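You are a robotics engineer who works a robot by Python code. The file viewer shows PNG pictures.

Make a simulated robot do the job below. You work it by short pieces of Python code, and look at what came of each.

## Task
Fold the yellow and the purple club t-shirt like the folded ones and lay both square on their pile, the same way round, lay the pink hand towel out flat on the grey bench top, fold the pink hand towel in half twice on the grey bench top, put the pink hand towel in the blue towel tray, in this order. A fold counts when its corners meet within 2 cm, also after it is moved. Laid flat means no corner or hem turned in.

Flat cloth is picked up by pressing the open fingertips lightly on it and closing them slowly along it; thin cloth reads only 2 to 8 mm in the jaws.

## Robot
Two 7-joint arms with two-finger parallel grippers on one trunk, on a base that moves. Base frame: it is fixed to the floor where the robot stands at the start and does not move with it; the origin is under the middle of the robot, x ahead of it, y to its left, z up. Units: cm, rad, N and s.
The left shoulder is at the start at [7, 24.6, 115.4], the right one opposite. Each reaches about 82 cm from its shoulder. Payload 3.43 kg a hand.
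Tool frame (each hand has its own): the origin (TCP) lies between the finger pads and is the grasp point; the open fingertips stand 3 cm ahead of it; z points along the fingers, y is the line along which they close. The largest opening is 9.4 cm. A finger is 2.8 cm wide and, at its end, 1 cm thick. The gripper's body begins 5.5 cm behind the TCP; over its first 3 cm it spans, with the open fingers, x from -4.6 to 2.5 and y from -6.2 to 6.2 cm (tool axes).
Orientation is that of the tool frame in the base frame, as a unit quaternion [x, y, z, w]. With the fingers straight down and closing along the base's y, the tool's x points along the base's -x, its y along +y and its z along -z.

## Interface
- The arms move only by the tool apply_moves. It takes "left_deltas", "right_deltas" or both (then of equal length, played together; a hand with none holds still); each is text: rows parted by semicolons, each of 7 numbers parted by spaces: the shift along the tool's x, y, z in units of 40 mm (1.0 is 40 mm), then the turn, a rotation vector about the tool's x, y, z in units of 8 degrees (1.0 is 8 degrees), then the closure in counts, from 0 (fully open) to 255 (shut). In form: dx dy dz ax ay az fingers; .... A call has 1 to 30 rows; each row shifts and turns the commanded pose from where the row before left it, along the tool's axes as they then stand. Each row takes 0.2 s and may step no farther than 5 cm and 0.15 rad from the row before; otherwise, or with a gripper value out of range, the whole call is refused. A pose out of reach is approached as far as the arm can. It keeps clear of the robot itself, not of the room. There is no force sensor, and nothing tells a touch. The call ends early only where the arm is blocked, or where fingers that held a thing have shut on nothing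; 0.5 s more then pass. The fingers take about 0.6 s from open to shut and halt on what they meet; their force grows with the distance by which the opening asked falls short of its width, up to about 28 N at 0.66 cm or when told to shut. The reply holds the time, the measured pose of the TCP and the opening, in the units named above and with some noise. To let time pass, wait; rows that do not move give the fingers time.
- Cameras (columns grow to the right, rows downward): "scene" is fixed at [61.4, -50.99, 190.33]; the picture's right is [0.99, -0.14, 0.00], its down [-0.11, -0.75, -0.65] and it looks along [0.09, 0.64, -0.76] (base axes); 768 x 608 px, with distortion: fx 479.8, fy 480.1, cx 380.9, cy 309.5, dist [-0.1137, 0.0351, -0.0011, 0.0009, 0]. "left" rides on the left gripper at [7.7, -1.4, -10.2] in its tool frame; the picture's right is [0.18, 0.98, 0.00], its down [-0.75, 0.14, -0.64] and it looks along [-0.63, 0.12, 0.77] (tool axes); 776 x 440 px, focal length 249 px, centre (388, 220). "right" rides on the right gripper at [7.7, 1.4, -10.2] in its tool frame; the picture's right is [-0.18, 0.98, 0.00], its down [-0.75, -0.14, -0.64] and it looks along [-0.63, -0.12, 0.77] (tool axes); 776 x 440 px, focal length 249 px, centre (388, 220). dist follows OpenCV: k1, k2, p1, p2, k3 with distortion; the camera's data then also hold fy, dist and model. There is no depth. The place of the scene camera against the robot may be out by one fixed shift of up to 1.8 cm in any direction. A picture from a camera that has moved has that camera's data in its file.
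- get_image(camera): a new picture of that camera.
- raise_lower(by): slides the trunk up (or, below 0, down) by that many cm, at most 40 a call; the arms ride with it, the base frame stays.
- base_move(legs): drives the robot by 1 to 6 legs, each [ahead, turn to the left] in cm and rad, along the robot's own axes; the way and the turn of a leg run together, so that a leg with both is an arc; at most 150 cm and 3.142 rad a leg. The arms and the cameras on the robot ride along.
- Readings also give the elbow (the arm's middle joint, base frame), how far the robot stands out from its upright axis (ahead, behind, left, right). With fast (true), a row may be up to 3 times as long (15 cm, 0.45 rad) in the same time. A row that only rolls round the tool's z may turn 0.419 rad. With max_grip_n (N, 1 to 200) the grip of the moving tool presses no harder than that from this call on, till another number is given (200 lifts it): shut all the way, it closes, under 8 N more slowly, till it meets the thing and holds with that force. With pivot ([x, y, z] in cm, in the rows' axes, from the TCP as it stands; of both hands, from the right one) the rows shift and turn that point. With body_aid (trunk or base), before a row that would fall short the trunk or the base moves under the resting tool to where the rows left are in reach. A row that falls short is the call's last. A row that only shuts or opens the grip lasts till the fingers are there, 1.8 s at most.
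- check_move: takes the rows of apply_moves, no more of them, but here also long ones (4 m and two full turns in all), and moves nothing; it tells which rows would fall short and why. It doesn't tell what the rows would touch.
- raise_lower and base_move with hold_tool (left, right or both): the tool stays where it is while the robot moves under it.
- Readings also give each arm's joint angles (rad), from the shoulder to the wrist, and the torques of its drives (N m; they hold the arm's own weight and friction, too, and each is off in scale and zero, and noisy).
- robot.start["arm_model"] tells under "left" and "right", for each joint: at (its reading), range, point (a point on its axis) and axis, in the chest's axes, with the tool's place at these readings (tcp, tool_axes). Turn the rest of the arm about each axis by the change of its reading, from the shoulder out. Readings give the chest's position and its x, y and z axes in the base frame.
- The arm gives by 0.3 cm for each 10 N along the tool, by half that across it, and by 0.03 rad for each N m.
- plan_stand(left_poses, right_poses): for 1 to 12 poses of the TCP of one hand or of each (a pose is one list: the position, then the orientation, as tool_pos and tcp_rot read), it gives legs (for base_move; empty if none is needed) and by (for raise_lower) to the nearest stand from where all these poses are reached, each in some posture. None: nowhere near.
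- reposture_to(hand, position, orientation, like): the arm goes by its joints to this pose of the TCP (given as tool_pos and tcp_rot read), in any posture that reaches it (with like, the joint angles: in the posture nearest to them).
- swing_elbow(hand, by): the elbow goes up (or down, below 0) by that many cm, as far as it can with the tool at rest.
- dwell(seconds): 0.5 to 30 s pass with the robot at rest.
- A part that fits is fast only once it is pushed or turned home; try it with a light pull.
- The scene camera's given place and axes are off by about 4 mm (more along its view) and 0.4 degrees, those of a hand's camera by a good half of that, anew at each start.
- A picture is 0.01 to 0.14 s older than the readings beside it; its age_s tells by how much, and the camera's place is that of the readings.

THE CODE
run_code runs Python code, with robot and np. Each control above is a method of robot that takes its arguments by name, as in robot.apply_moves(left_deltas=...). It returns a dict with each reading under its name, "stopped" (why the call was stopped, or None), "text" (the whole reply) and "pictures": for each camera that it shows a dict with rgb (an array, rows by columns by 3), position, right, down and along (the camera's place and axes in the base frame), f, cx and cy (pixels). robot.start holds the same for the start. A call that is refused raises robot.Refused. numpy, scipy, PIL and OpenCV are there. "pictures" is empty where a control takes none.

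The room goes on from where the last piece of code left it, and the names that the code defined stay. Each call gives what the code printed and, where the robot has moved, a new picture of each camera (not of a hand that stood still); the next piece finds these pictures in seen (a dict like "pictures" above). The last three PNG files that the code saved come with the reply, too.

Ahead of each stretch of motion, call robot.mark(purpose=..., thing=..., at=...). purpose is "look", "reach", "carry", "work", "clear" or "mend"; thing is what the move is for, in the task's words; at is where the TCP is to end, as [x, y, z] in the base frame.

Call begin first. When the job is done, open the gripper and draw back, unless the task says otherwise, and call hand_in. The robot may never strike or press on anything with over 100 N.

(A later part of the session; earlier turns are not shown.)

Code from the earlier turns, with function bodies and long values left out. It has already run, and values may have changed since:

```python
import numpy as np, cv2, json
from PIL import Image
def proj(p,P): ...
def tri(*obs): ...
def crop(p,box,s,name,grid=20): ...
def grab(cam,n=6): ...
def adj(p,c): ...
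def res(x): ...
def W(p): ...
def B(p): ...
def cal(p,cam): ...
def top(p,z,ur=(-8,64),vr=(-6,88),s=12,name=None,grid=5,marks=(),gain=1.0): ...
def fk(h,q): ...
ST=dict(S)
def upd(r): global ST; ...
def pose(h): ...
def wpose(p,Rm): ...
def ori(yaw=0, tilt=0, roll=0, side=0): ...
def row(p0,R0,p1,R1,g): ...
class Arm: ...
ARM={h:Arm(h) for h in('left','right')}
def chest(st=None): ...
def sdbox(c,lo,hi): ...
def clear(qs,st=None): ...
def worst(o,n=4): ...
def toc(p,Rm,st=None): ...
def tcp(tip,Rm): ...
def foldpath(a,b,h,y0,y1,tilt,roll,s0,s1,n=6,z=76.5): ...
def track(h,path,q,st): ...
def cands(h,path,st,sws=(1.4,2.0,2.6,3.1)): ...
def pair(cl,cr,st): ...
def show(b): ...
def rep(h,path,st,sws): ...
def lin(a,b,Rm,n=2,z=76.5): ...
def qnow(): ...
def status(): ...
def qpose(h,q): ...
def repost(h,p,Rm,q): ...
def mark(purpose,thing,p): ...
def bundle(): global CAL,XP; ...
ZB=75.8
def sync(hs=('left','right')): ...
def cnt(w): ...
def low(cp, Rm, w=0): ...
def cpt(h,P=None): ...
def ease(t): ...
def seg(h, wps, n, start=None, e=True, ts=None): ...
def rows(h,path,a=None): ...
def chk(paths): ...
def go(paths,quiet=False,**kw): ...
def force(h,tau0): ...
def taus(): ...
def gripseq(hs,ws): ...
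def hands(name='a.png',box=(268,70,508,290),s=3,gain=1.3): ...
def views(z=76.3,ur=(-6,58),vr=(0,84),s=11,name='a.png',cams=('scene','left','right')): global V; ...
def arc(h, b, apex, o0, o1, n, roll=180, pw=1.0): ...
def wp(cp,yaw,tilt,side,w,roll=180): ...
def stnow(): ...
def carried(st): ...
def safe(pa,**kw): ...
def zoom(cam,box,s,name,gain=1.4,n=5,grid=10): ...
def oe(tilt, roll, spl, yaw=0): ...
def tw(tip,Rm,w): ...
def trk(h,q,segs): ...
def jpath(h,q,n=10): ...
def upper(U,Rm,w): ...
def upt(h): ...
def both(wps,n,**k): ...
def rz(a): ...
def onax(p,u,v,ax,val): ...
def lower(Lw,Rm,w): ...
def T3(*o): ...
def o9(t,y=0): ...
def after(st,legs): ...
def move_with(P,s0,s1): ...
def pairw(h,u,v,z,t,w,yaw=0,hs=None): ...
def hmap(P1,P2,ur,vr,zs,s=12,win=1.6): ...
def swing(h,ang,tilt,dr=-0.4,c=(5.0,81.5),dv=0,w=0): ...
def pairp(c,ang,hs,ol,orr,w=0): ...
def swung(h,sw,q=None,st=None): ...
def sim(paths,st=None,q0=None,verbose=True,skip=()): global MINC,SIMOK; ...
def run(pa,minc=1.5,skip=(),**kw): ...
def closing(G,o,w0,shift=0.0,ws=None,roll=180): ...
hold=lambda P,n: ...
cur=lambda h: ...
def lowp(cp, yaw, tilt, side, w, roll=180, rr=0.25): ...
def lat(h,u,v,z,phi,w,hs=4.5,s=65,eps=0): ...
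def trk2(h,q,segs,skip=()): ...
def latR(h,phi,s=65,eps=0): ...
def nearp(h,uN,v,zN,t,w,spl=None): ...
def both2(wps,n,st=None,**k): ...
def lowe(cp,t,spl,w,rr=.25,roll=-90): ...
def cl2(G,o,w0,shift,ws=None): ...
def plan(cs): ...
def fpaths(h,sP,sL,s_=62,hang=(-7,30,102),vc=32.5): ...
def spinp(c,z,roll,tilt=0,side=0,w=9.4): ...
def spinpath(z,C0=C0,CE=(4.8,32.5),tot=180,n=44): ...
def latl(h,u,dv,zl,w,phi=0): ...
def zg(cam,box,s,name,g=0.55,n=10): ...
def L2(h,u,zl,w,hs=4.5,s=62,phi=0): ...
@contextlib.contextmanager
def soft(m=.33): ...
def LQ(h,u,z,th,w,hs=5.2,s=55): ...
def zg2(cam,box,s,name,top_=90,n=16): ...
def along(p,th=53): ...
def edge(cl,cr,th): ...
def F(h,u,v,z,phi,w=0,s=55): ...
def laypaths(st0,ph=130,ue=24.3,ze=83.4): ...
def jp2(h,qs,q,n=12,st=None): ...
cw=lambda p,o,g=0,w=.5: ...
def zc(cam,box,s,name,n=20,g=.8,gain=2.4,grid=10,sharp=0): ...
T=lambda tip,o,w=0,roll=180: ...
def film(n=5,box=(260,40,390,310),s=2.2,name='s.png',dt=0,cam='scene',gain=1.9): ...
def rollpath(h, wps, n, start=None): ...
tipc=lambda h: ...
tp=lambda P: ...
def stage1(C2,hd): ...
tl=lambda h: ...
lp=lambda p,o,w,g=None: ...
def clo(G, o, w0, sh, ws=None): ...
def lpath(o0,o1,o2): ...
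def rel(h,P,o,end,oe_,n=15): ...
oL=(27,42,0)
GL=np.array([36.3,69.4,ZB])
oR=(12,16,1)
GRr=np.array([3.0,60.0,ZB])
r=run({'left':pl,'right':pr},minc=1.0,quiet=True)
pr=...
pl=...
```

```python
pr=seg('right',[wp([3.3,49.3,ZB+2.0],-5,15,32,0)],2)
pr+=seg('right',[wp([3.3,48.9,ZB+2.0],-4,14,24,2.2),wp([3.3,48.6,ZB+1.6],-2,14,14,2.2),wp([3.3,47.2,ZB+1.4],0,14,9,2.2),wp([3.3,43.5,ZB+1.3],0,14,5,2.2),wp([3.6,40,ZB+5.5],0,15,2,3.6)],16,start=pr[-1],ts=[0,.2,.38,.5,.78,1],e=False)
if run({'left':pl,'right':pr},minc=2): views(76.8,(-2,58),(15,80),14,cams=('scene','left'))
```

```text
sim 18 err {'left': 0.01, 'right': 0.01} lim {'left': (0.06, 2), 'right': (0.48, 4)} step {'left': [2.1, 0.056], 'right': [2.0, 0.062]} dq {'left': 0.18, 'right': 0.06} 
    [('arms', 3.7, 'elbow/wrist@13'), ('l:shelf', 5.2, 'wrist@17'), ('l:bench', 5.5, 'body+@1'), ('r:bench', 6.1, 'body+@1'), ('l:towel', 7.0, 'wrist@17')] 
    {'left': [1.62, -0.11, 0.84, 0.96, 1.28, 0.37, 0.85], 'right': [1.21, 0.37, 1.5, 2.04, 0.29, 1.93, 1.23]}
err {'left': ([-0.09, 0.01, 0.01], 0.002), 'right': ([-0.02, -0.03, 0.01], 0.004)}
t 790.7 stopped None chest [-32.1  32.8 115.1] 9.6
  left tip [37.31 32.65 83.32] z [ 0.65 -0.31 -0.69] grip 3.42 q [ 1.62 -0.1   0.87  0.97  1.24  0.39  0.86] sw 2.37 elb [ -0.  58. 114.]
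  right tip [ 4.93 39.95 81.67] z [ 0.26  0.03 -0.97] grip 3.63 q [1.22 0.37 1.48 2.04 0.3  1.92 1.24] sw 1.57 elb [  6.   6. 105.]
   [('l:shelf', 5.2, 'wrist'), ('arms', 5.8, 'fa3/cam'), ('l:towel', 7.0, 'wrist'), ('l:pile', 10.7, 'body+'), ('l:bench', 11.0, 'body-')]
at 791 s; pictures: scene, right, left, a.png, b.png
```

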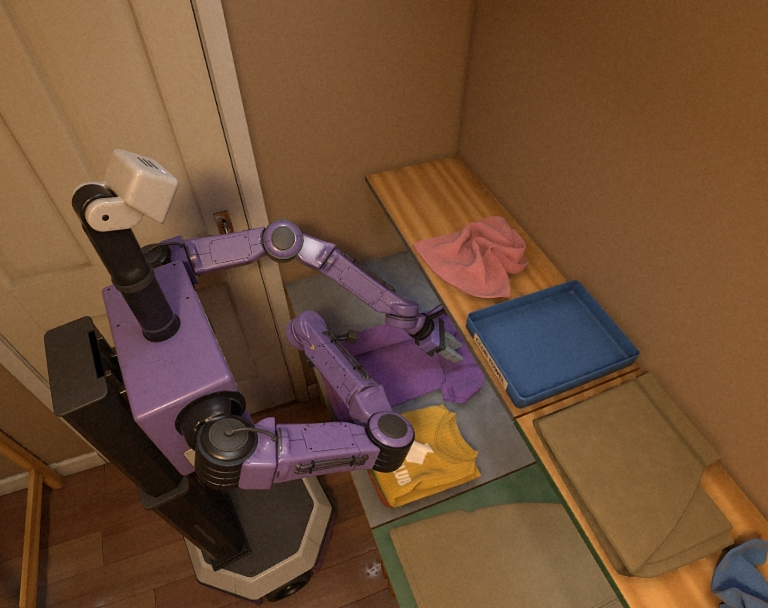

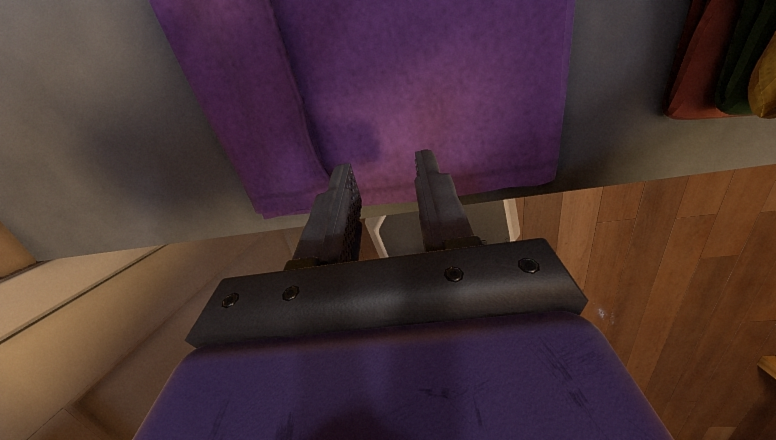

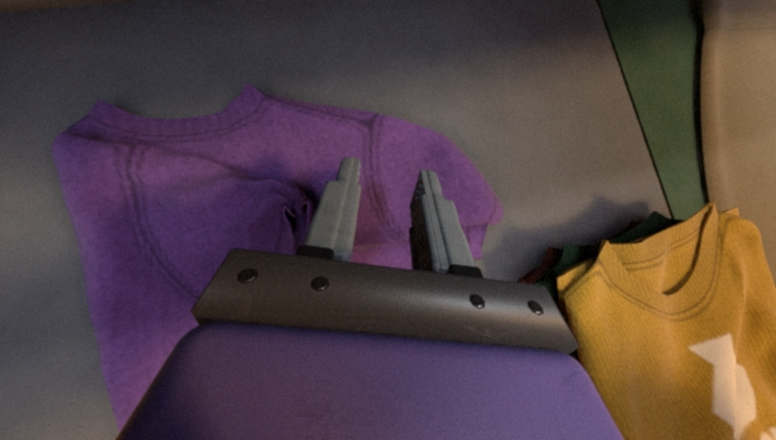

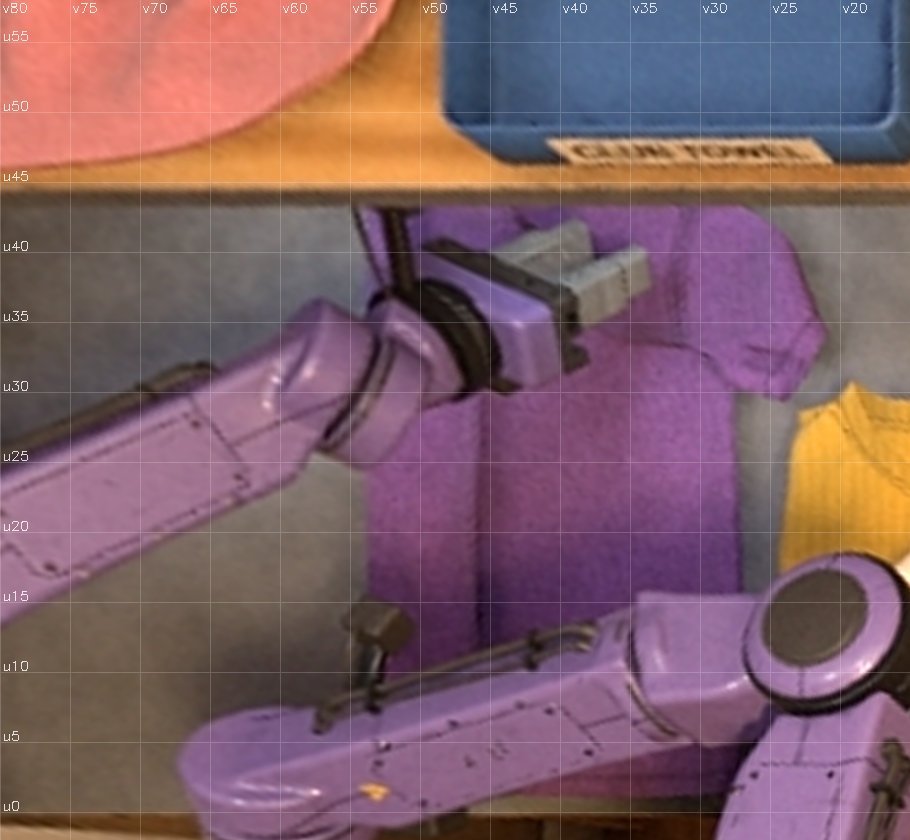

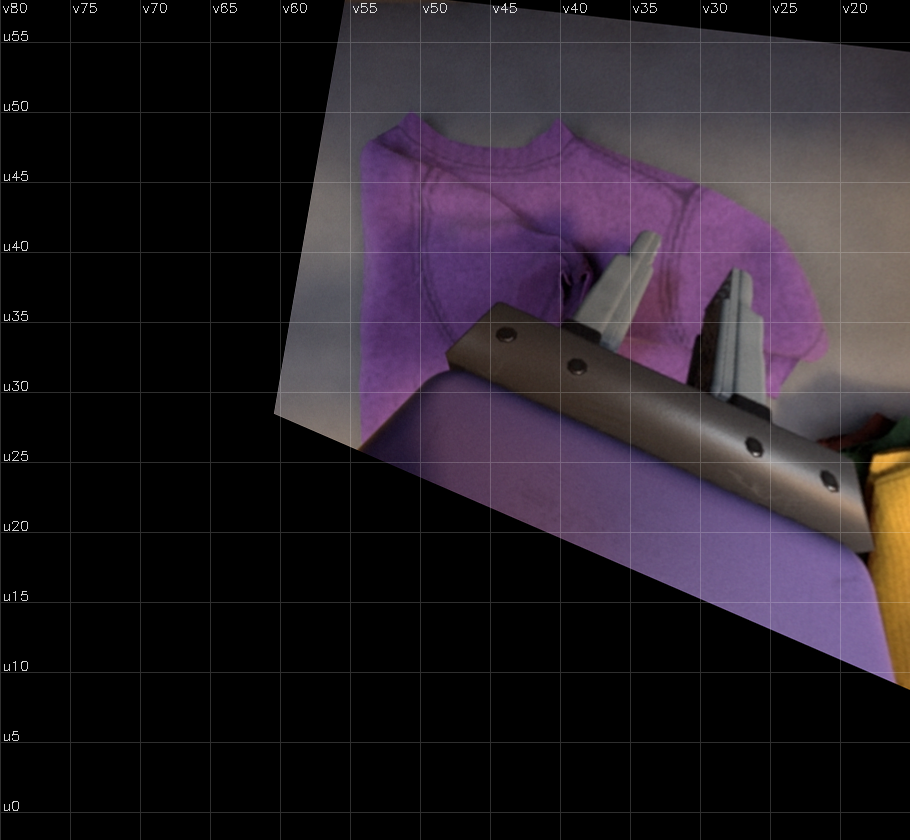

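```python
VR=cal(grab('right',5),'right'); top(VR,76.6,(-3,25),(22,60),30,'a.png',grid=2,gain=1.9)
VL=zc('left',(200,130,360,270),6,'l.png',14,1,3.0,10,1.5)
s0=stnow(); GL=np.array([37.2,23.2,ZB]); oL=(-18,42,0); GRr=np.array([2.3,28.2,ZB]); oR=(0,15,0)
for dth in (-9,-6):
    s1=after(s0,[[0,np.radians(dth)]]); cs=carried(s1); print(dth,{h:cpt(h,cs[h][:2]).round(1).tolist() for h in ARM},worst(clear(qnow(),s1),2))
    pl=seg('left',[wp(GL+[0,0,2],*oL,3.8),wp(GL,*oL,3.8)],10,start=cs['left']); pr=seg('right',[wp(GRr+[0,0,2.5],*oR,4.2),wp(GRr,*oR,4.2)],10,start=cs['right'])
    with soft(): q1=sim({'left':pl,'right':pr},s1,qnow())
```

```text
-9 {'left': [35.7, 22.3, 82.3], 'right': [4.3, 34.3, 81.3]} [('l:pile', 4.9, 'body+'), ('l:shelf', 5.0, 'wrist')]
sim 10 err {'left': 0.01, 'right': 0.01} lim {'left': (0.07, 2), 'right': (0.31, 4)} step {'left': [0.9, 0.044], 'right': [1.3, 0.027]} dq {'left': 0.07, 'right': 0.04} 
    [('l:pile', -1.5, 'body+@9'), ('r:pile', 3.3, 'body+@9'), ('l:shelf', 5.0, 'wrist@0'), ('l:bench', 5.0, 'body-@9'), ('arms', 6.2, 'fa3/cam@0')] 
    {'left': [1.36, -0.33, 0.82, 0.49, 1.31, 0.57, 0.79], 'right': [1.15, 0.57, 1.37, 2.15, 0.23, 1.75, 1.16]}
-6 {'left': [36.2, 25.8, 82.3], 'right': [4.2, 36.2, 81.3]} [('l:shelf', 5.0, 'wrist'), ('arms', 5.8, 'fa3/cam')]
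sim 10 err {'left': 0.39, 'right': 0} lim {'left': (0.0, 2), 'right': (0.27, 4)} step {'left': [1.0, 0.036], 'right': [1.6, 0.018]} dq {'left': 0.7, 'right': 0.05} 
    [('l:pile', -1.2, 'body+@9'), ('r:pile', 3.3, 'body+@9'), ('l:shelf', 5.0, 'wrist@0'), ('l:bench', 5.2, 'body-@9'), ('arms', 5.3, 'fa2/cam@7')] 
    {'left': [1.15, -0.4, 1.57, 0.29, 0.68, 0.68, 0.47], 'right': [1.14, 0.63, 1.36, 2.19, 0.21, 1.76, 1.2]}
at 791 s; pictures: a.png, l.png
```

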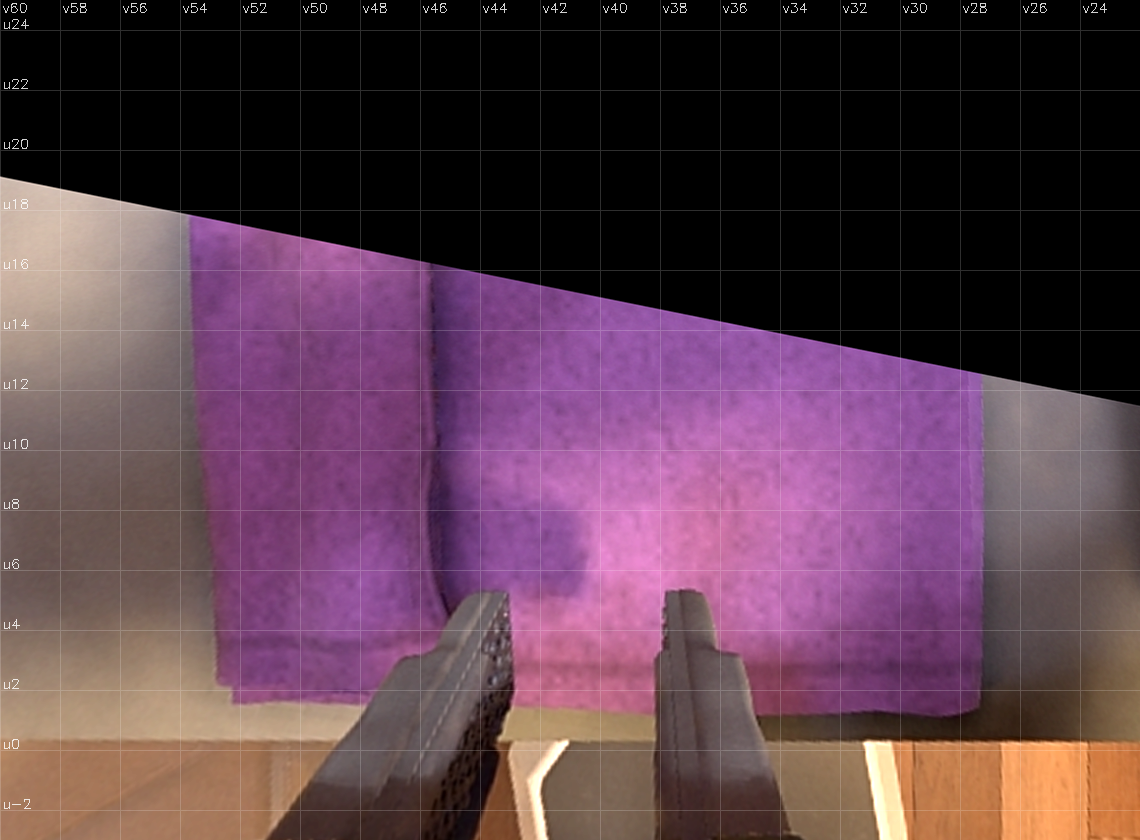

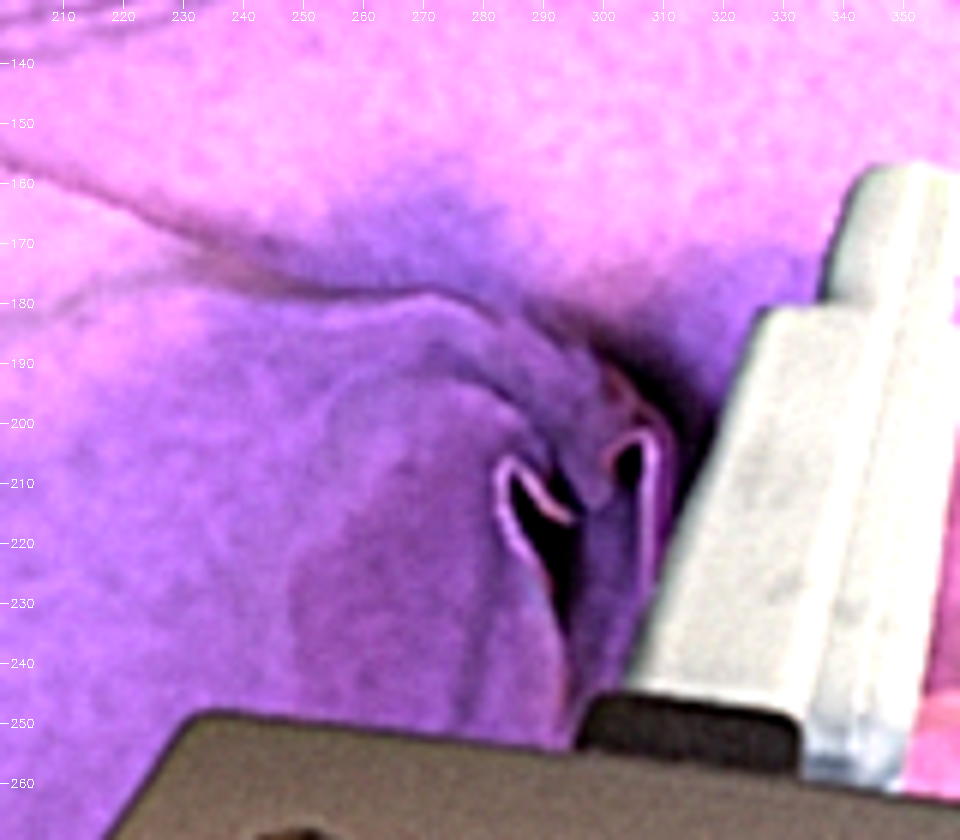

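```python
for dth,zc_ in ((-12,115),(-13,111),(-10,111)):
  for GL,oL in ((np.array([38.3,23.6,ZB]),(-28,35,0)),(np.array([38.3,23.6,ZB]),(-22,36,0))):
    s1=after((*s0[:3],zc_),[[0,np.radians(dth)]]); cs=carried(s1); print(dth,zc_,oL)
    pl=seg('left',[wp(GL+[0,0,2],*oL,3.8),wp(GL,*oL,3.8)],10,start=cur('left'))
    pl+=seg('left',[wp([39,25,ZB+4.5],-20,42,-2,0),wp([39.5,35,ZB+8.7],-5,48,-12,0),wp([40,46.5,ZB+3],15,42,-25,0)],14,start=pl[-1])
    with soft(): print('  ',trk2('left',qnow()['left'],[(s1,pl)]))
```

```text
-12 115 (-28, 35, 0)
   ('err 14.2 lim j2 0.00 |j6|min 0.40 dq 0.91', [('l:pile', 0.4, 'body+@10'), ('l:shelf', 2.5, 'wrist@17'), ('l:towel', 3.9, 'wrist@17')], [1.2, -0.4, 2.6, 0.0, -0.6, 0.9, 1.3])
-12 115 (-22, 36, 0)
   ('err 0.0 lim j2 0.09 |j6|min 0.43 dq 0.26', [('l:pile', 0.0, 'body+@10'), ('l:shelf', 3.2, 'wrist@16'), ('l:towel', 4.9, 'wrist@16')], [1.7, 0.4, 0.7, 1.3, 0.5, 0.5, 2.2])
-13 111 (-28, 35, 0)
   ('err 0.0 lim j2 0.24 |j6|min 0.44 dq 0.24', [('l:pile', 0.4, 'body+@10'), ('l:shelf', 3.2, 'wrist@17'), ('l:towel', 4.9, 'wrist@17')], [1.8, 0.4, 0.7, 1.4, 0.6, 0.5, 2.1])
-13 111 (-22, 36, 0)
   ('err 0.0 lim j2 0.22 |j6|min 0.46 dq 0.21', [('l:pile', 0.0, 'body+@10'), ('l:shelf', 3.2, 'wrist@16'), ('l:towel', 4.9, 'wrist@16')], [1.8, 0.5, 0.7, 1.4, 0.6, 0.5, 2.1])
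-10 111 (-28, 35, 0)
   ('err 0.0 lim j2 0.10 |j6|min 0.42 dq 0.26', [('l:pile', 0.4, 'body+@10'), ('l:shelf', 3.2, 'wrist@17'), ('l:towel', 4.9, 'wrist@17')], [1.8, 0.3, 0.7, 1.3, 0.7, 0.5, 2.1])
-10 111 (-22, 36, 0)
   ('err 0.0 lim j2 0.10 |j6|min 0.43 dq 0.24', [('l:pile', 0.0, 'body+@10'), ('l:shelf', 3.2, 'wrist@16'), ('l:towel', 4.9, 'wrist@16')], [1.8, 0.4, 0.7, 1.3, 0.7, 0.5, 2.1])
at 791 s; pictures: none, as the robot has not moved
```

```python
GL=np.array([38.3,23.6,ZB]); oL=(-26,35,0); GRr=np.array([2.3,28.6,ZB]); oR=(0,15,0)
mark('reach','purple club t-shirt right side',GL+[0,0,3])
upd(robot.base_move(legs=[[0,np.radians(-10.5)]])); upd(robot.raise_lower(by=-4,hold_tool='both')); sync(); status()
pl=seg('left',[wp(GL+[-.6,0,3.6],*oL,3.8)],6); pr=seg('right',[wp(GRr+[0,0,2.2],*oR,4.0)],6)
if run({'left':pl,'right':pr},minc=1.5):
    VL=zc('left',(270,60,490,260),4.5,'l.png',14,1,2.2,10,1.5); VR=cal(grab('right',5),'right')
    Image.fromarray(np.hstack([top(VL,76.8,(26,52),(16,44),26,grid=2,gain=.9),top(VR,76.2,(-4,22),(20,44),26,grid=2,gain=1.7)])).save('a.png')
```

```text
t 793.2 stopped None chest [-32.1  32.8 111.2] -0.8
  left tip [36.19 20.16 83.42] z [ 0.58 -0.43 -0.69] grip 3.42 q [ 1.7  -0.06  0.9   1.05  1.3   0.43  0.79] sw 2.37 elb [  4.  53. 113.]
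  right tip [ 5.63 33.17 81.7 ] z [ 0.26 -0.01 -0.97] grip 3.63 q [1.29 0.37 1.54 2.08 0.36 2.   1.21] sw 1.59 elb [  1.  -0. 103.]
   [('l:pile', 4.6, 'body+'), ('l:shelf', 5.0, 'wrist'), ('arms', 5.8, 'fa3/cam'), ('l:towel', 6.8, 'wrist'), ('l:tray', 8.4, 'wrist')]
sim 6 err {'left': 0, 'right': 0} lim {'left': (0.21, 2), 'right': (0.29, 4)} step {'left': [1.0, 0.053], 'right': [1.3, 0.039]} dq {'left': 0.09, 'right': 0.04} 
    [('l:pile', 3.2, 'body+@5'), ('l:shelf', 4.0, 'wrist@5'), ('r:pile', 5.0, 'body+@5'), ('l:towel', 5.6, 'wrist@5'), ('arms', 6.4, 'fa3/cam@0')] 
    {'left': [1.56, -0.19, 0.95, 0.67, 1.57, 0.73, 0.34], 'right': [1.25, 0.54, 1.45, 2.22, 0.32, 1.87, 1.1]}
err {'left': ([-0.08, 0.05, -0.06], 0.005), 'right': ([-0.06, -0.03, -0.0], 0.002)}
t 795.1 stopped None chest [-32.1  32.8 111.3] -0.8
  left tip [38.65 23.14 80.14] z [ 0.51 -0.25 -0.82] grip 3.72 q [ 1.56 -0.19  0.96  0.67  1.56  0.74  0.34] sw 2.28 elb [  3.  49. 109.]
  right tip [ 3.59 28.57 78.36] z [ 0.26  0.   -0.97] grip 3.92 q [1.26 0.55 1.44 2.22 0.33 1.87 1.11] sw 1.6 elb [ -1.  -5. 103.]
   [('l:pile', 3.1, 'body+'), ('l:shelf', 4.1, 'wrist'), ('r:pile', 5.0, 'body+'), ('l:towel', 5.7, 'wrist'), ('l:tray', 7.0, 'wrist')]
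at 795 s; pictures: scene, right, left, l.png, a.png
```

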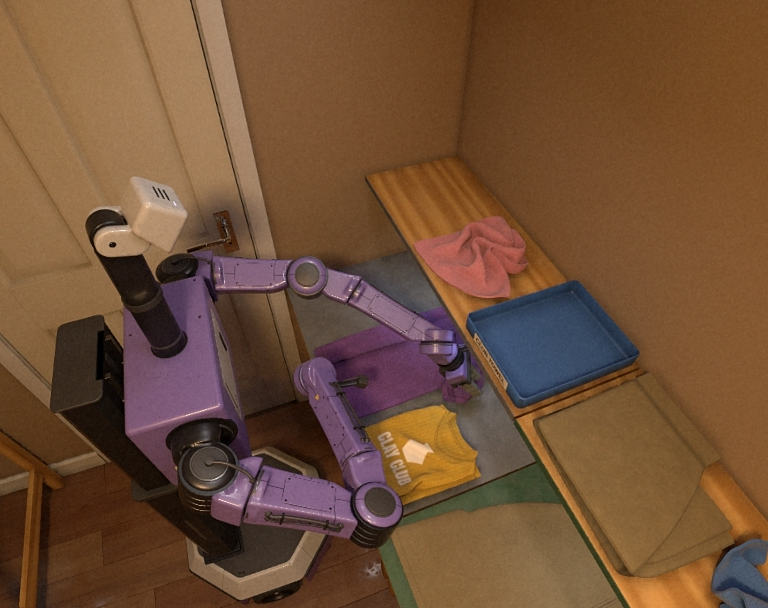

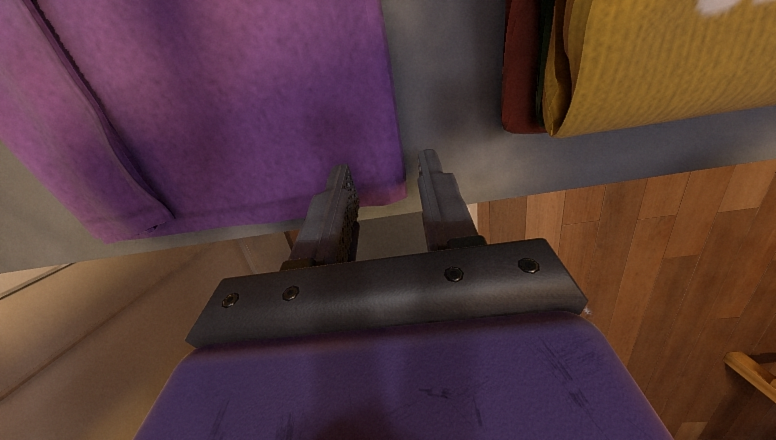

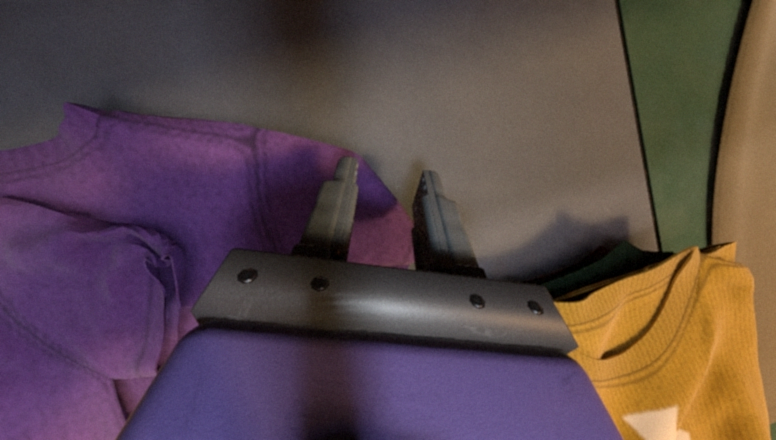

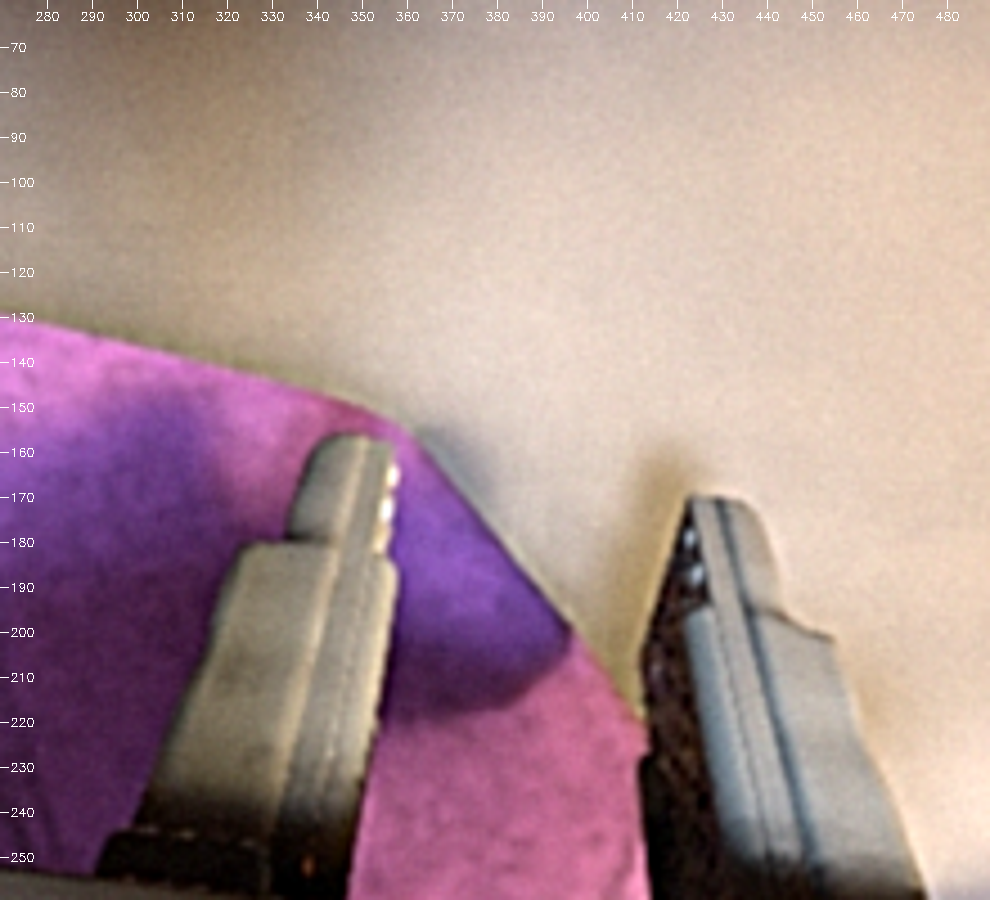

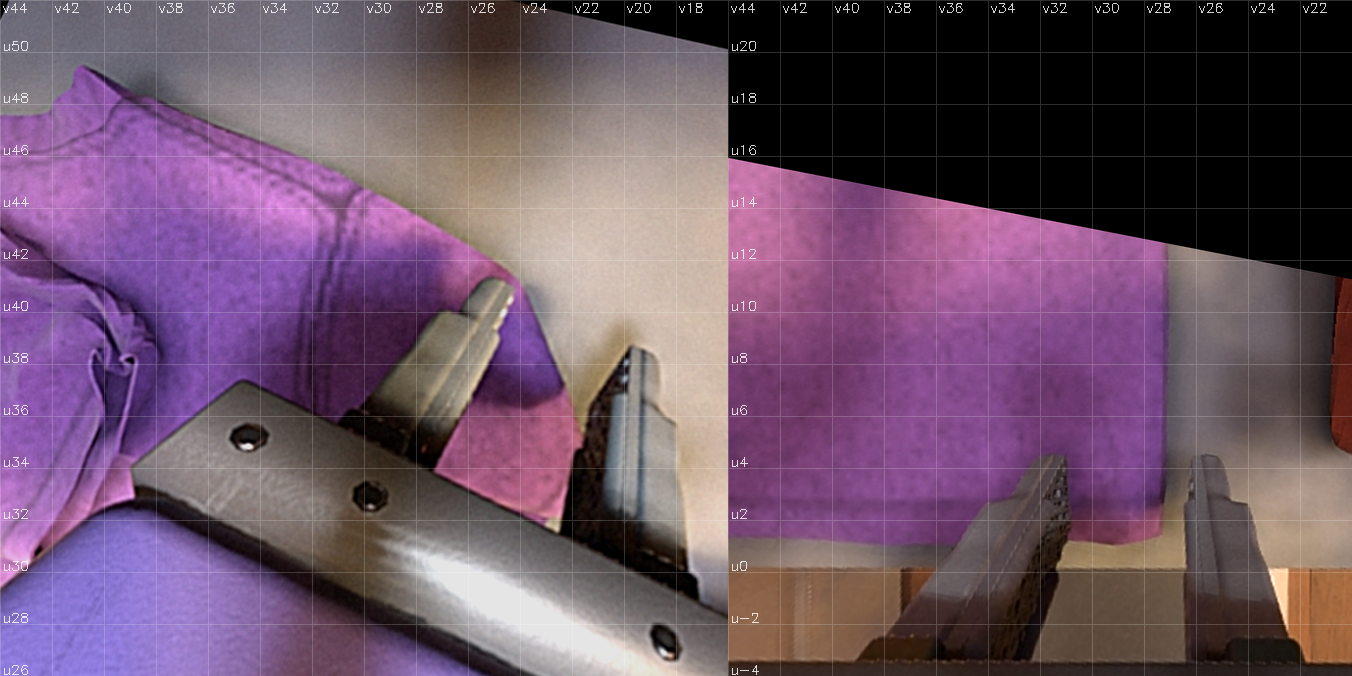

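```python
GL=np.array([37.9,23.1,ZB]); GRr=np.array([2.3,28.5,ZB])
pl=seg('left',[wp(GL,*oL,3.8)],5)+closing(GL,oL,3.8,1.4,ws=[3.2,2.7,2.1,1.6,1.1,.5,.5]); pr=seg('right',[wp(GRr,*oR,4.0)],5)+closing(GRr,oR,4.0,1.5,ws=[3.4,2.8,2.2,1.6,1.1,.5,.5])
r=run({'left':pl,'right':pr},minc=-.6,quiet=True)
print(ST['left_grip_width'],ST['right_grip_width'],{h:cpt(h).round(2) for h in ARM})
if r and min(ST['left_grip_width'],ST['right_grip_width'])>0.15:
    pa={'left':seg('left',[wp([39.6,25.2,ZB+4.5],-22,41,-2,0),wp([40.2,34,ZB+8.5],-8,48,-12,0),wp([40.3,42,ZB+6.2],6,46,-20,0),wp([40.2,45.6,ZB+3.2],12,43,-24,0)],20),
        'right':arc('right',[2.4,38.5,ZB+2.0],ZB+4.6,oR,(0,15,-30),20)}
    mark('work','purple club t-shirt right side',pa['left'][-1][0])
    if run(pa,minc=.5): views(76.9,(-2,58),(15,70),15)
```

```text
sim 12 err {'left': 0, 'right': 0.01} lim {'left': (0.12, 2), 'right': (0.3, 4)} step {'left': [1.0, 0], 'right': [0.6, 0]} dq {'left': 0.06, 'right': 0.01} 
    [('l:pile', -0.1, 'body+@4'), ('r:pile', 3.5, 'body+@4'), ('l:shelf', 4.5, 'wrist@0'), ('l:bench', 5.8, 'body-@4'), ('l:towel', 6.1, 'wrist@0')] 
    {'left': [1.41, -0.26, 0.99, 0.45, 1.6, 0.72, 0.18], 'right': [1.22, 0.49, 1.42, 2.15, 0.29, 1.84, 1.13]}
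0.36 0.35 {'left': array([38.44, 24.23, 76.19]), 'right': array([ 2.14, 30.  , 76.15])}
sim 20 err {'left': 0.01, 'right': 0.01} lim {'left': (0.16, 2), 'right': (0.14, 2)} step {'left': [2.0, 0.06], 'right': [0.9, 0.044]} dq {'left': 0.17, 'right': 0.06} 
    [('l:pile', 1.3, 'body+@0'), ('l:shelf', 2.8, 'wrist@8'), ('l:towel', 4.5, 'wrist@8'), ('r:pile', 4.7, 'body+@0'), ('l:bench', 6.2, 'body-@19')] 
    {'left': [1.7, 0.41, 0.84, 1.3, 0.67, 0.51, 1.92], 'right': [1.45, -0.26, 1.23, 1.49, 0.49, 2.28, 0.88]}
err {'left': ([-0.09, 0.06, -0.09], 0.005), 'right': ([-0.07, -0.01, -0.02], 0.005)}
t 802.4 stopped None chest [-32.1  32.8 111. ] -0.8
  left tip [41.03 46.25 79.78] z [ 0.73 -0.15 -0.67] grip 0.35 q [1.7  0.43 0.85 1.32 0.66 0.52 1.9 ] sw 2.22 elb [  3.  67. 113.]
  right tip [ 3.69 38.68 78.09] z [ 0.26 -0.48 -0.84] grip 0.34 q [ 1.46 -0.25  1.23  1.51  0.5   2.28  0.89] sw 1.97 elb [  2.  18. 107.]
   [('l:bench', 6.1, 'body-'), ('r:bench', 6.4, 'body-'), ('l:handle', 7.7, 'ua2'), ('l:shelf', 7.7, 'fa3'), ('l:frame', 8.1, 'elbow')]
at 803 s; pictures: scene, right, left, a.png, b.png, c.png
```

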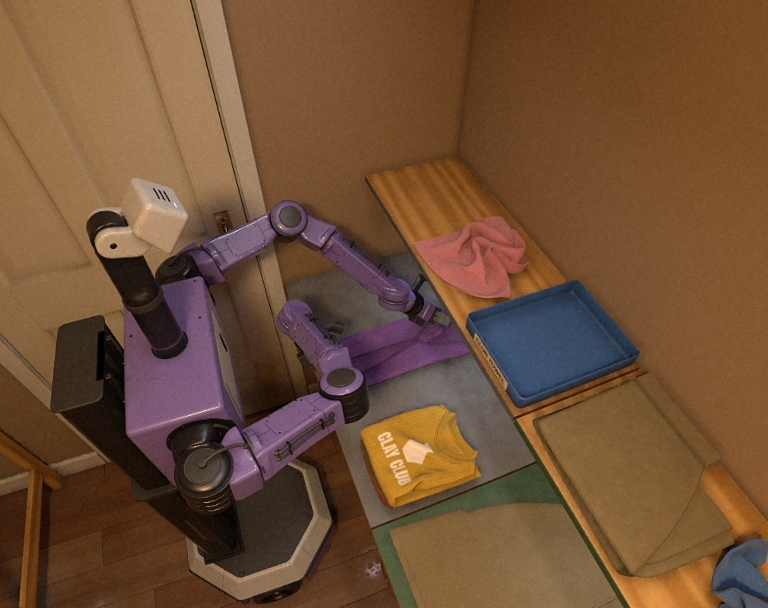

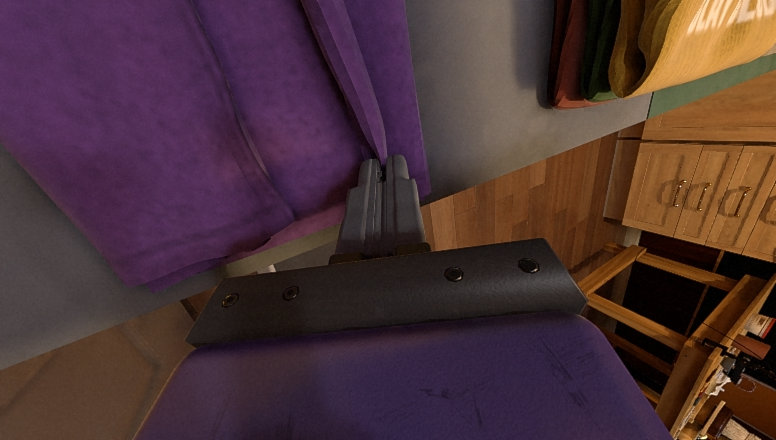

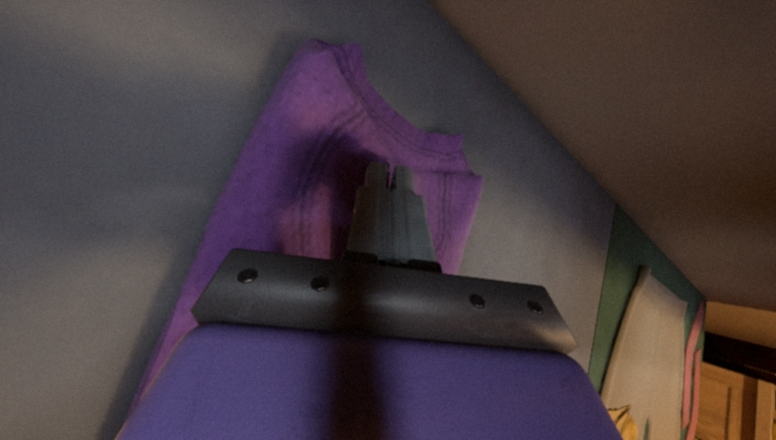

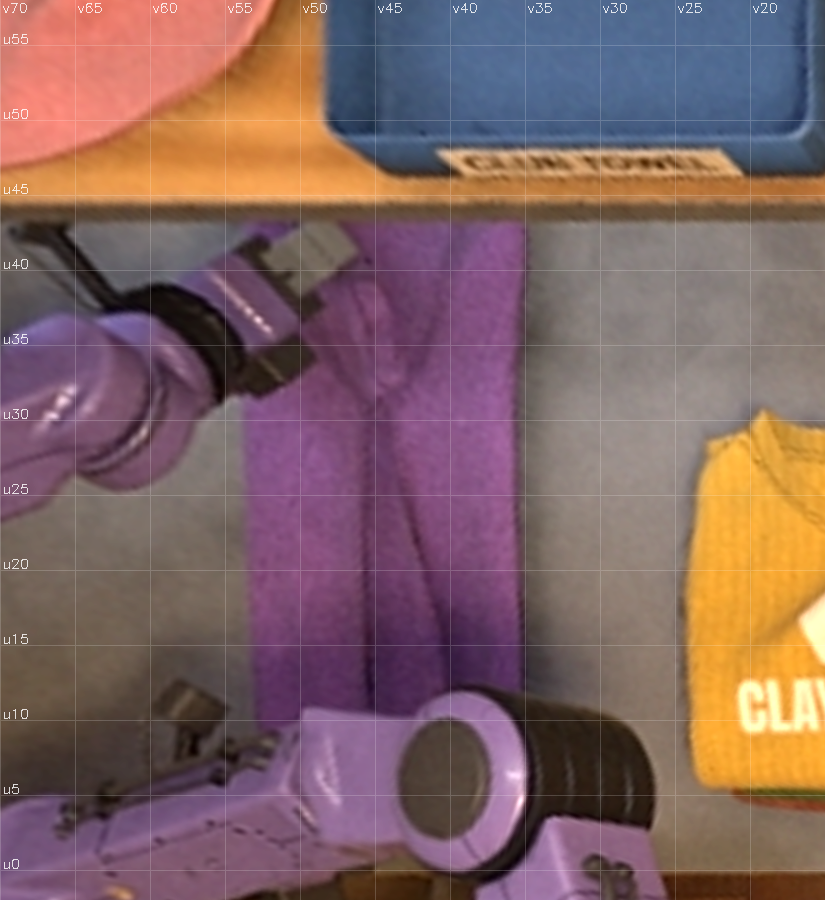

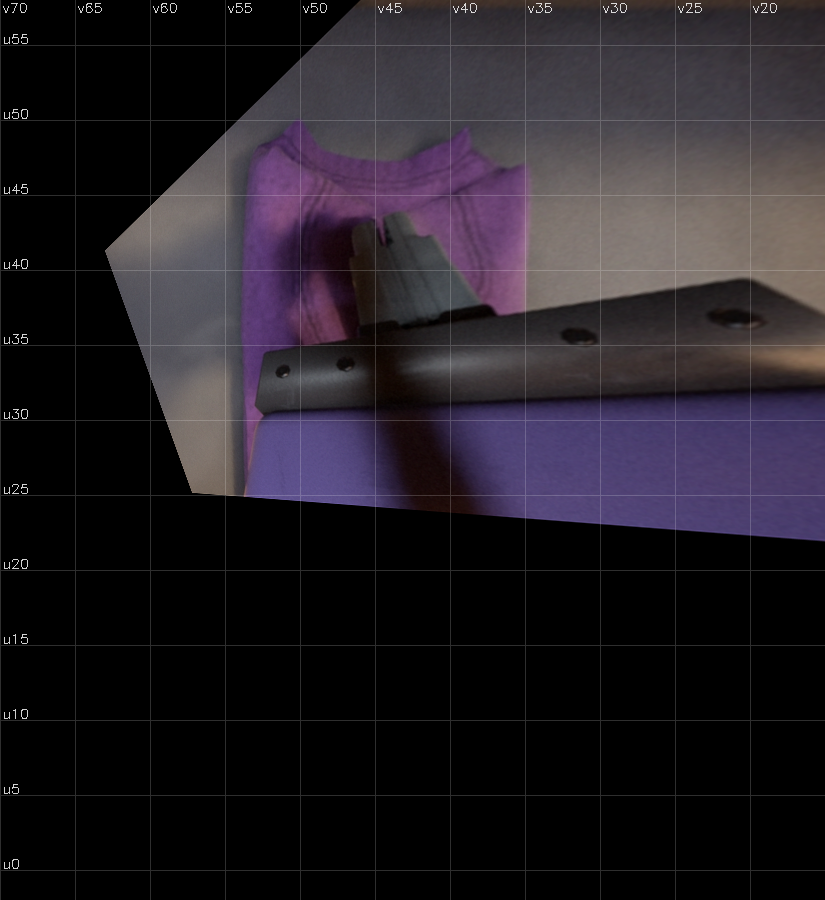

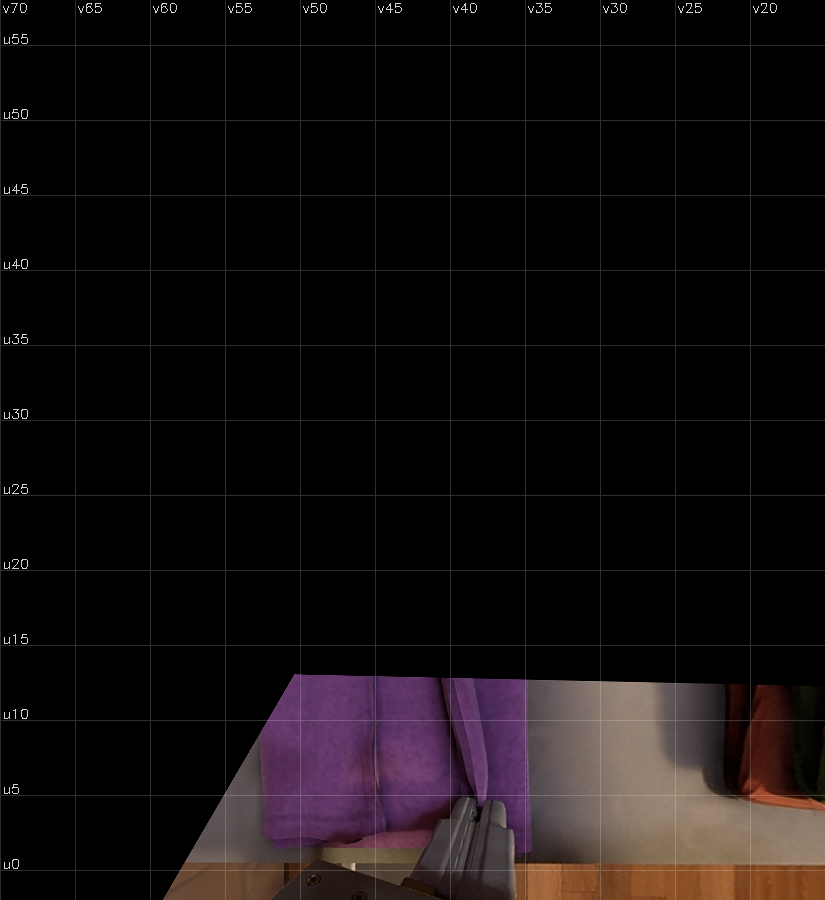

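```python
pr=seg('right',[wp([2.4,39.6,ZB+1.9],0,15,-31,0)],2)
pr+=seg('right',[wp([2.4,40.0,ZB+1.9],0,14,-22,2.2),wp([2.4,40.3,ZB+1.5],0,12,-6,2.2),wp([2.4,41.7,ZB+1.4],0,12,0,2.2),wp([2.4,44.2,ZB+1.7],0,12,3,2.2),wp([2.0,44.5,ZB+6],0,16,8,3.2)],16,start=pr[-1],ts=[0,.2,.38,.54,.76,1],e=False)
pl=seg('left',[wp([40.2,45.6,ZB+2.9],13,43,-24,0)],2)
pl+=seg('left',[wp([40.2,46.6,ZB+2.9],14,43,-18,2.2),wp([40.2,48,ZB+2.5],15,43,-9,2.2),wp([40.2,49.6,ZB+2.2],15,43,-4,2.2),wp([40.2,53.5,ZB+2.3],15,43,2,2.2),wp([36,53,ZB+7.5],12,46,8,3.2)],16,start=pl[-1],ts=[0,.2,.38,.5,.76,1],e=False)
if run({'left':pl,'right':pr},minc=2): views(77,(-2,58),(15,70),15)
```

```text
sim 18 err {'left': 0.01, 'right': 0.01} lim {'left': (0.66, 2), 'right': (0.09, 2)} step {'left': [2.6, 0.055], 'right': [1.6, 0.098]} dq {'left': 0.11, 'right': 0.08} 
    [('l:shelf', 5.3, 'wrist@17'), ('l:bench', 5.9, 'body-@1'), ('r:bench', 6.2, 'body-@1'), ('l:towel', 7.0, 'wrist@17'), ('l:handle', 7.7, 'ua2@0')] 
    {'left': [2.02, 0.29, 0.56, 1.54, 0.81, 0.91, 1.53], 'right': [1.25, 0.08, 1.56, 1.9, 0.33, 1.91, 1.19]}
err {'left': ([-0.11, 0.03, -0.06], 0.003), 'right': ([-0.04, 0.0, -0.05], 0.005)}
t 807.1 stopped None chest [-32.2  32.7 111.1] -0.8
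  left tip [36.87 53.1  84.23] z [ 0.68  0.25 -0.69] grip 3.22 q [2.02 0.28 0.54 1.54 0.82 0.9  1.55] sw 2.57 elb [  2.  63. 121.]
  right tip [ 3.3  44.44 82.13] z [ 0.27  0.13 -0.95] grip 3.25 q [1.24 0.08 1.56 1.9  0.32 1.92 1.18] sw 1.54 elb [  2.   8. 102.]
   [('l:shelf', 5.4, 'wrist'), ('l:towel', 7.1, 'wrist'), ('arms', 8.6, 'wrist/cam'), ('l:frame', 11.2, 'elbow'), ('l:bench', 11.5, 'body+')]
at 807 s; pictures: scene, right, left, a.png, b.png, c.png
```

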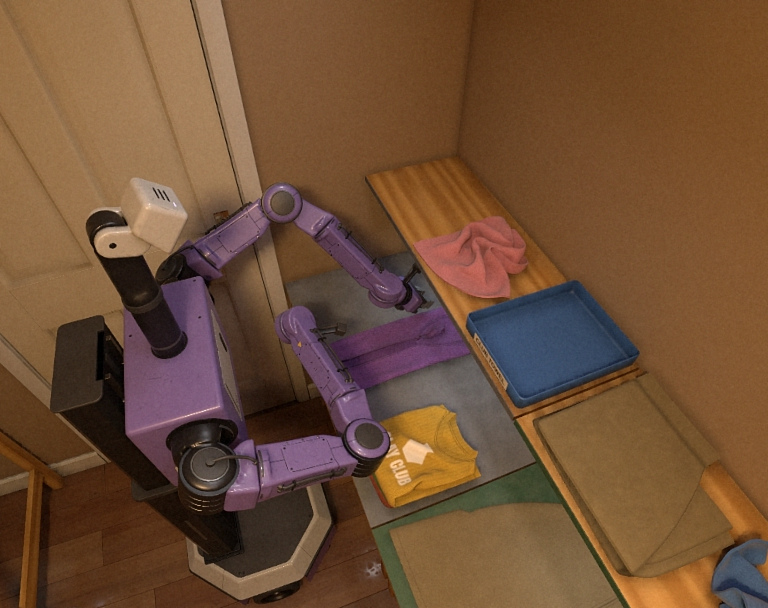

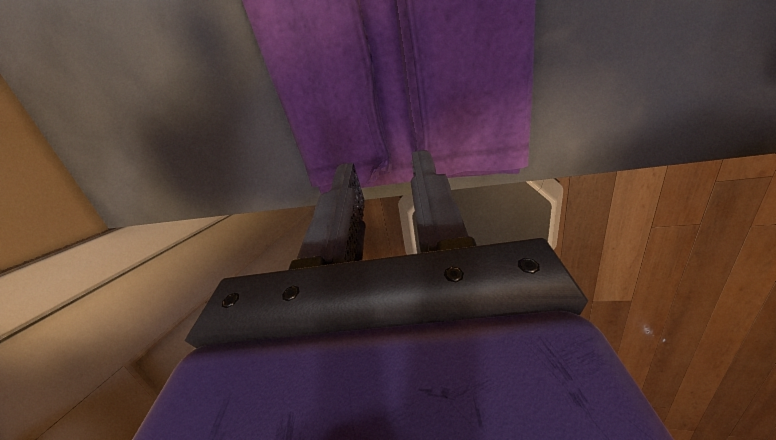

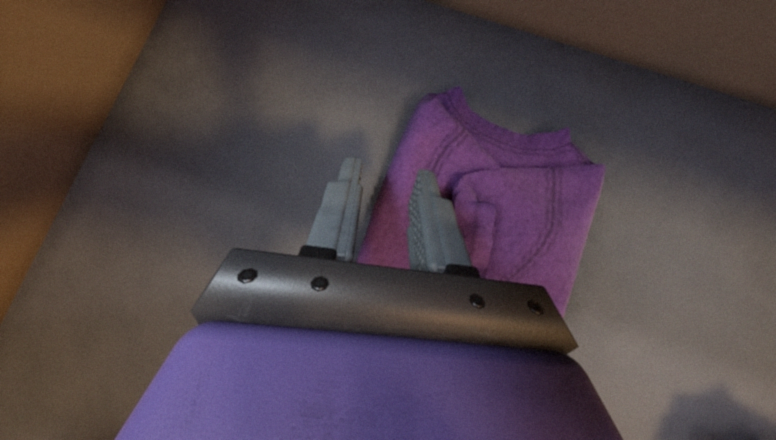

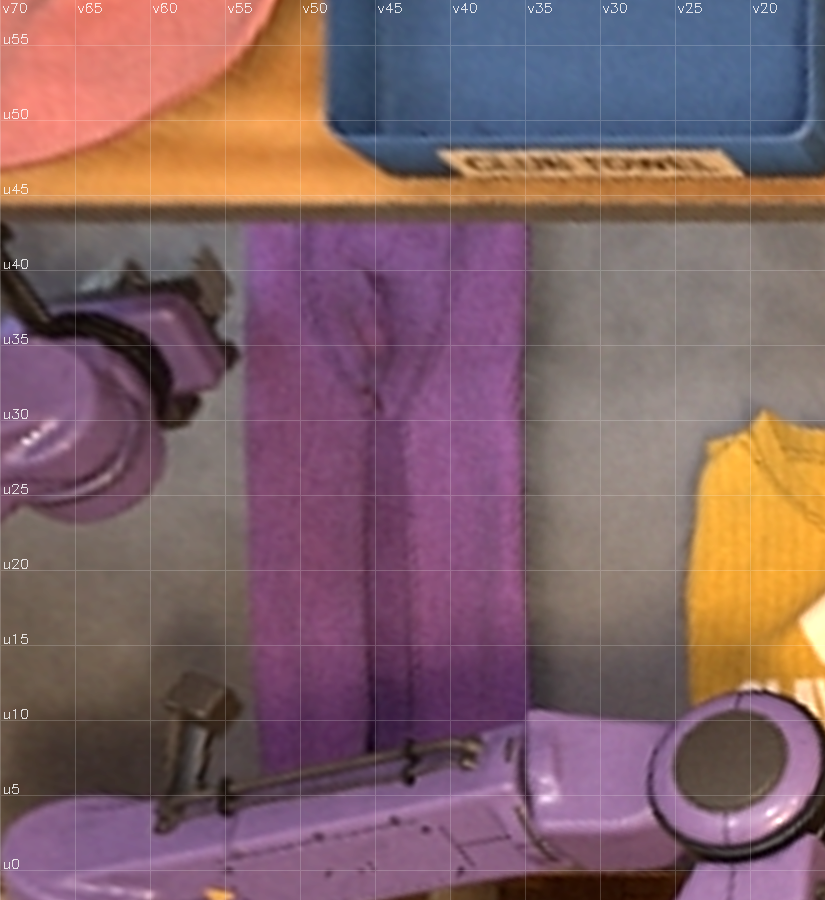

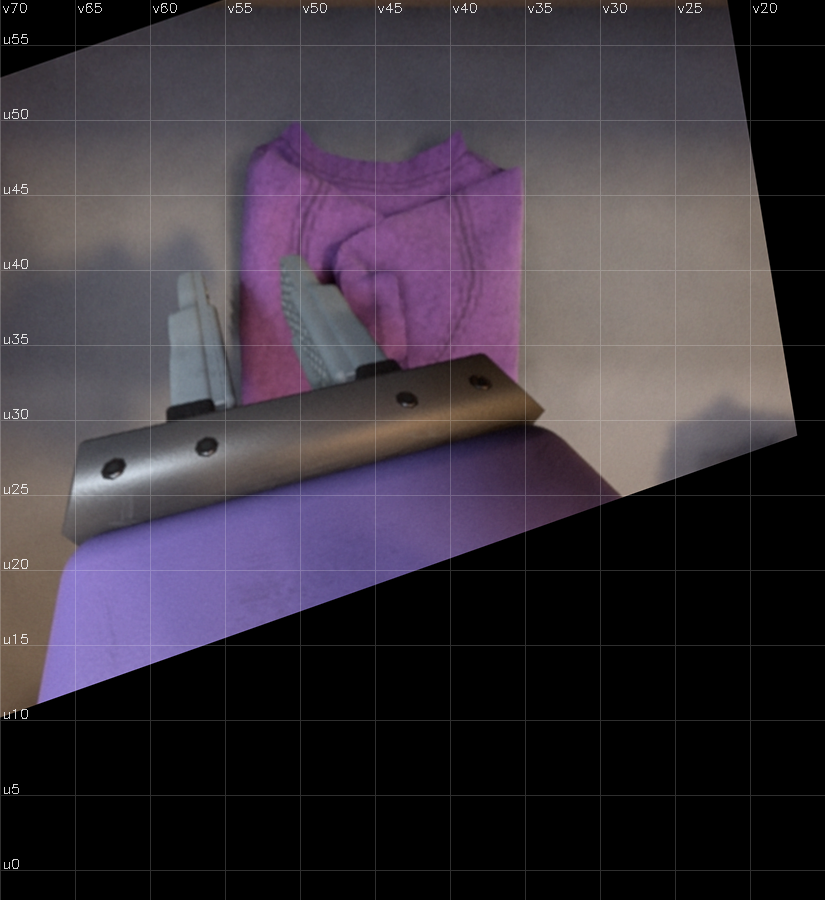

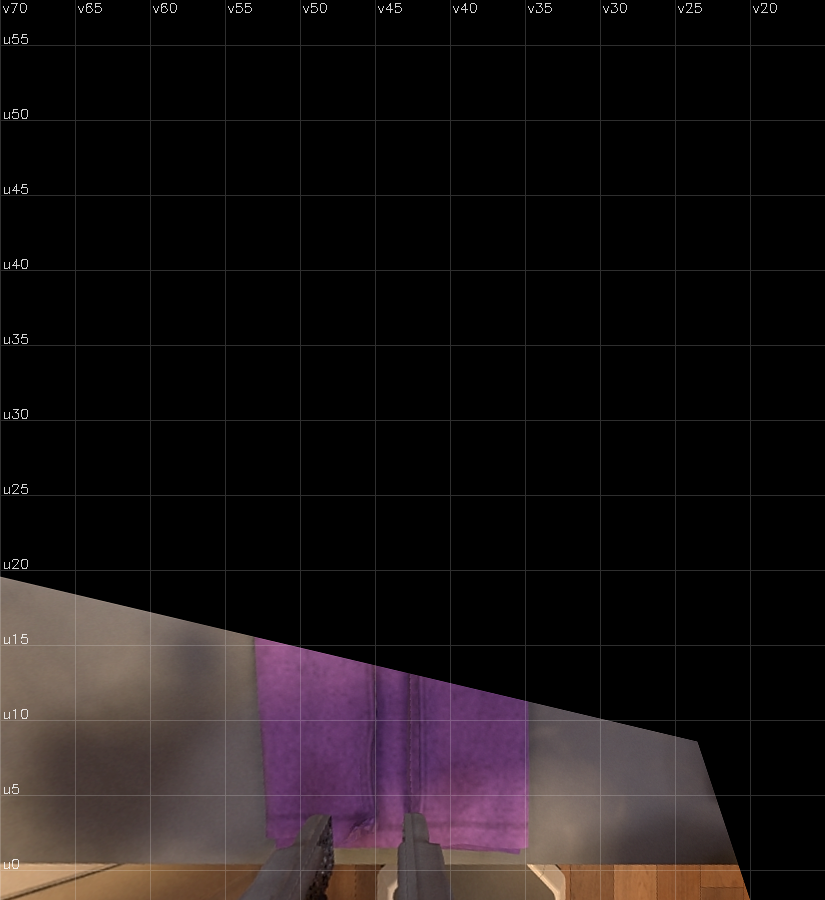

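```python
VL=zc('left',(420,140,570,290),7,'l.png',24,1,2.2,10,1.8)
ps=zc('scene',(400,305,460,360),17,'s.png',24,1,2.0,5,1.2)
```

```text
at 807 s; pictures: l.png, s.png
```

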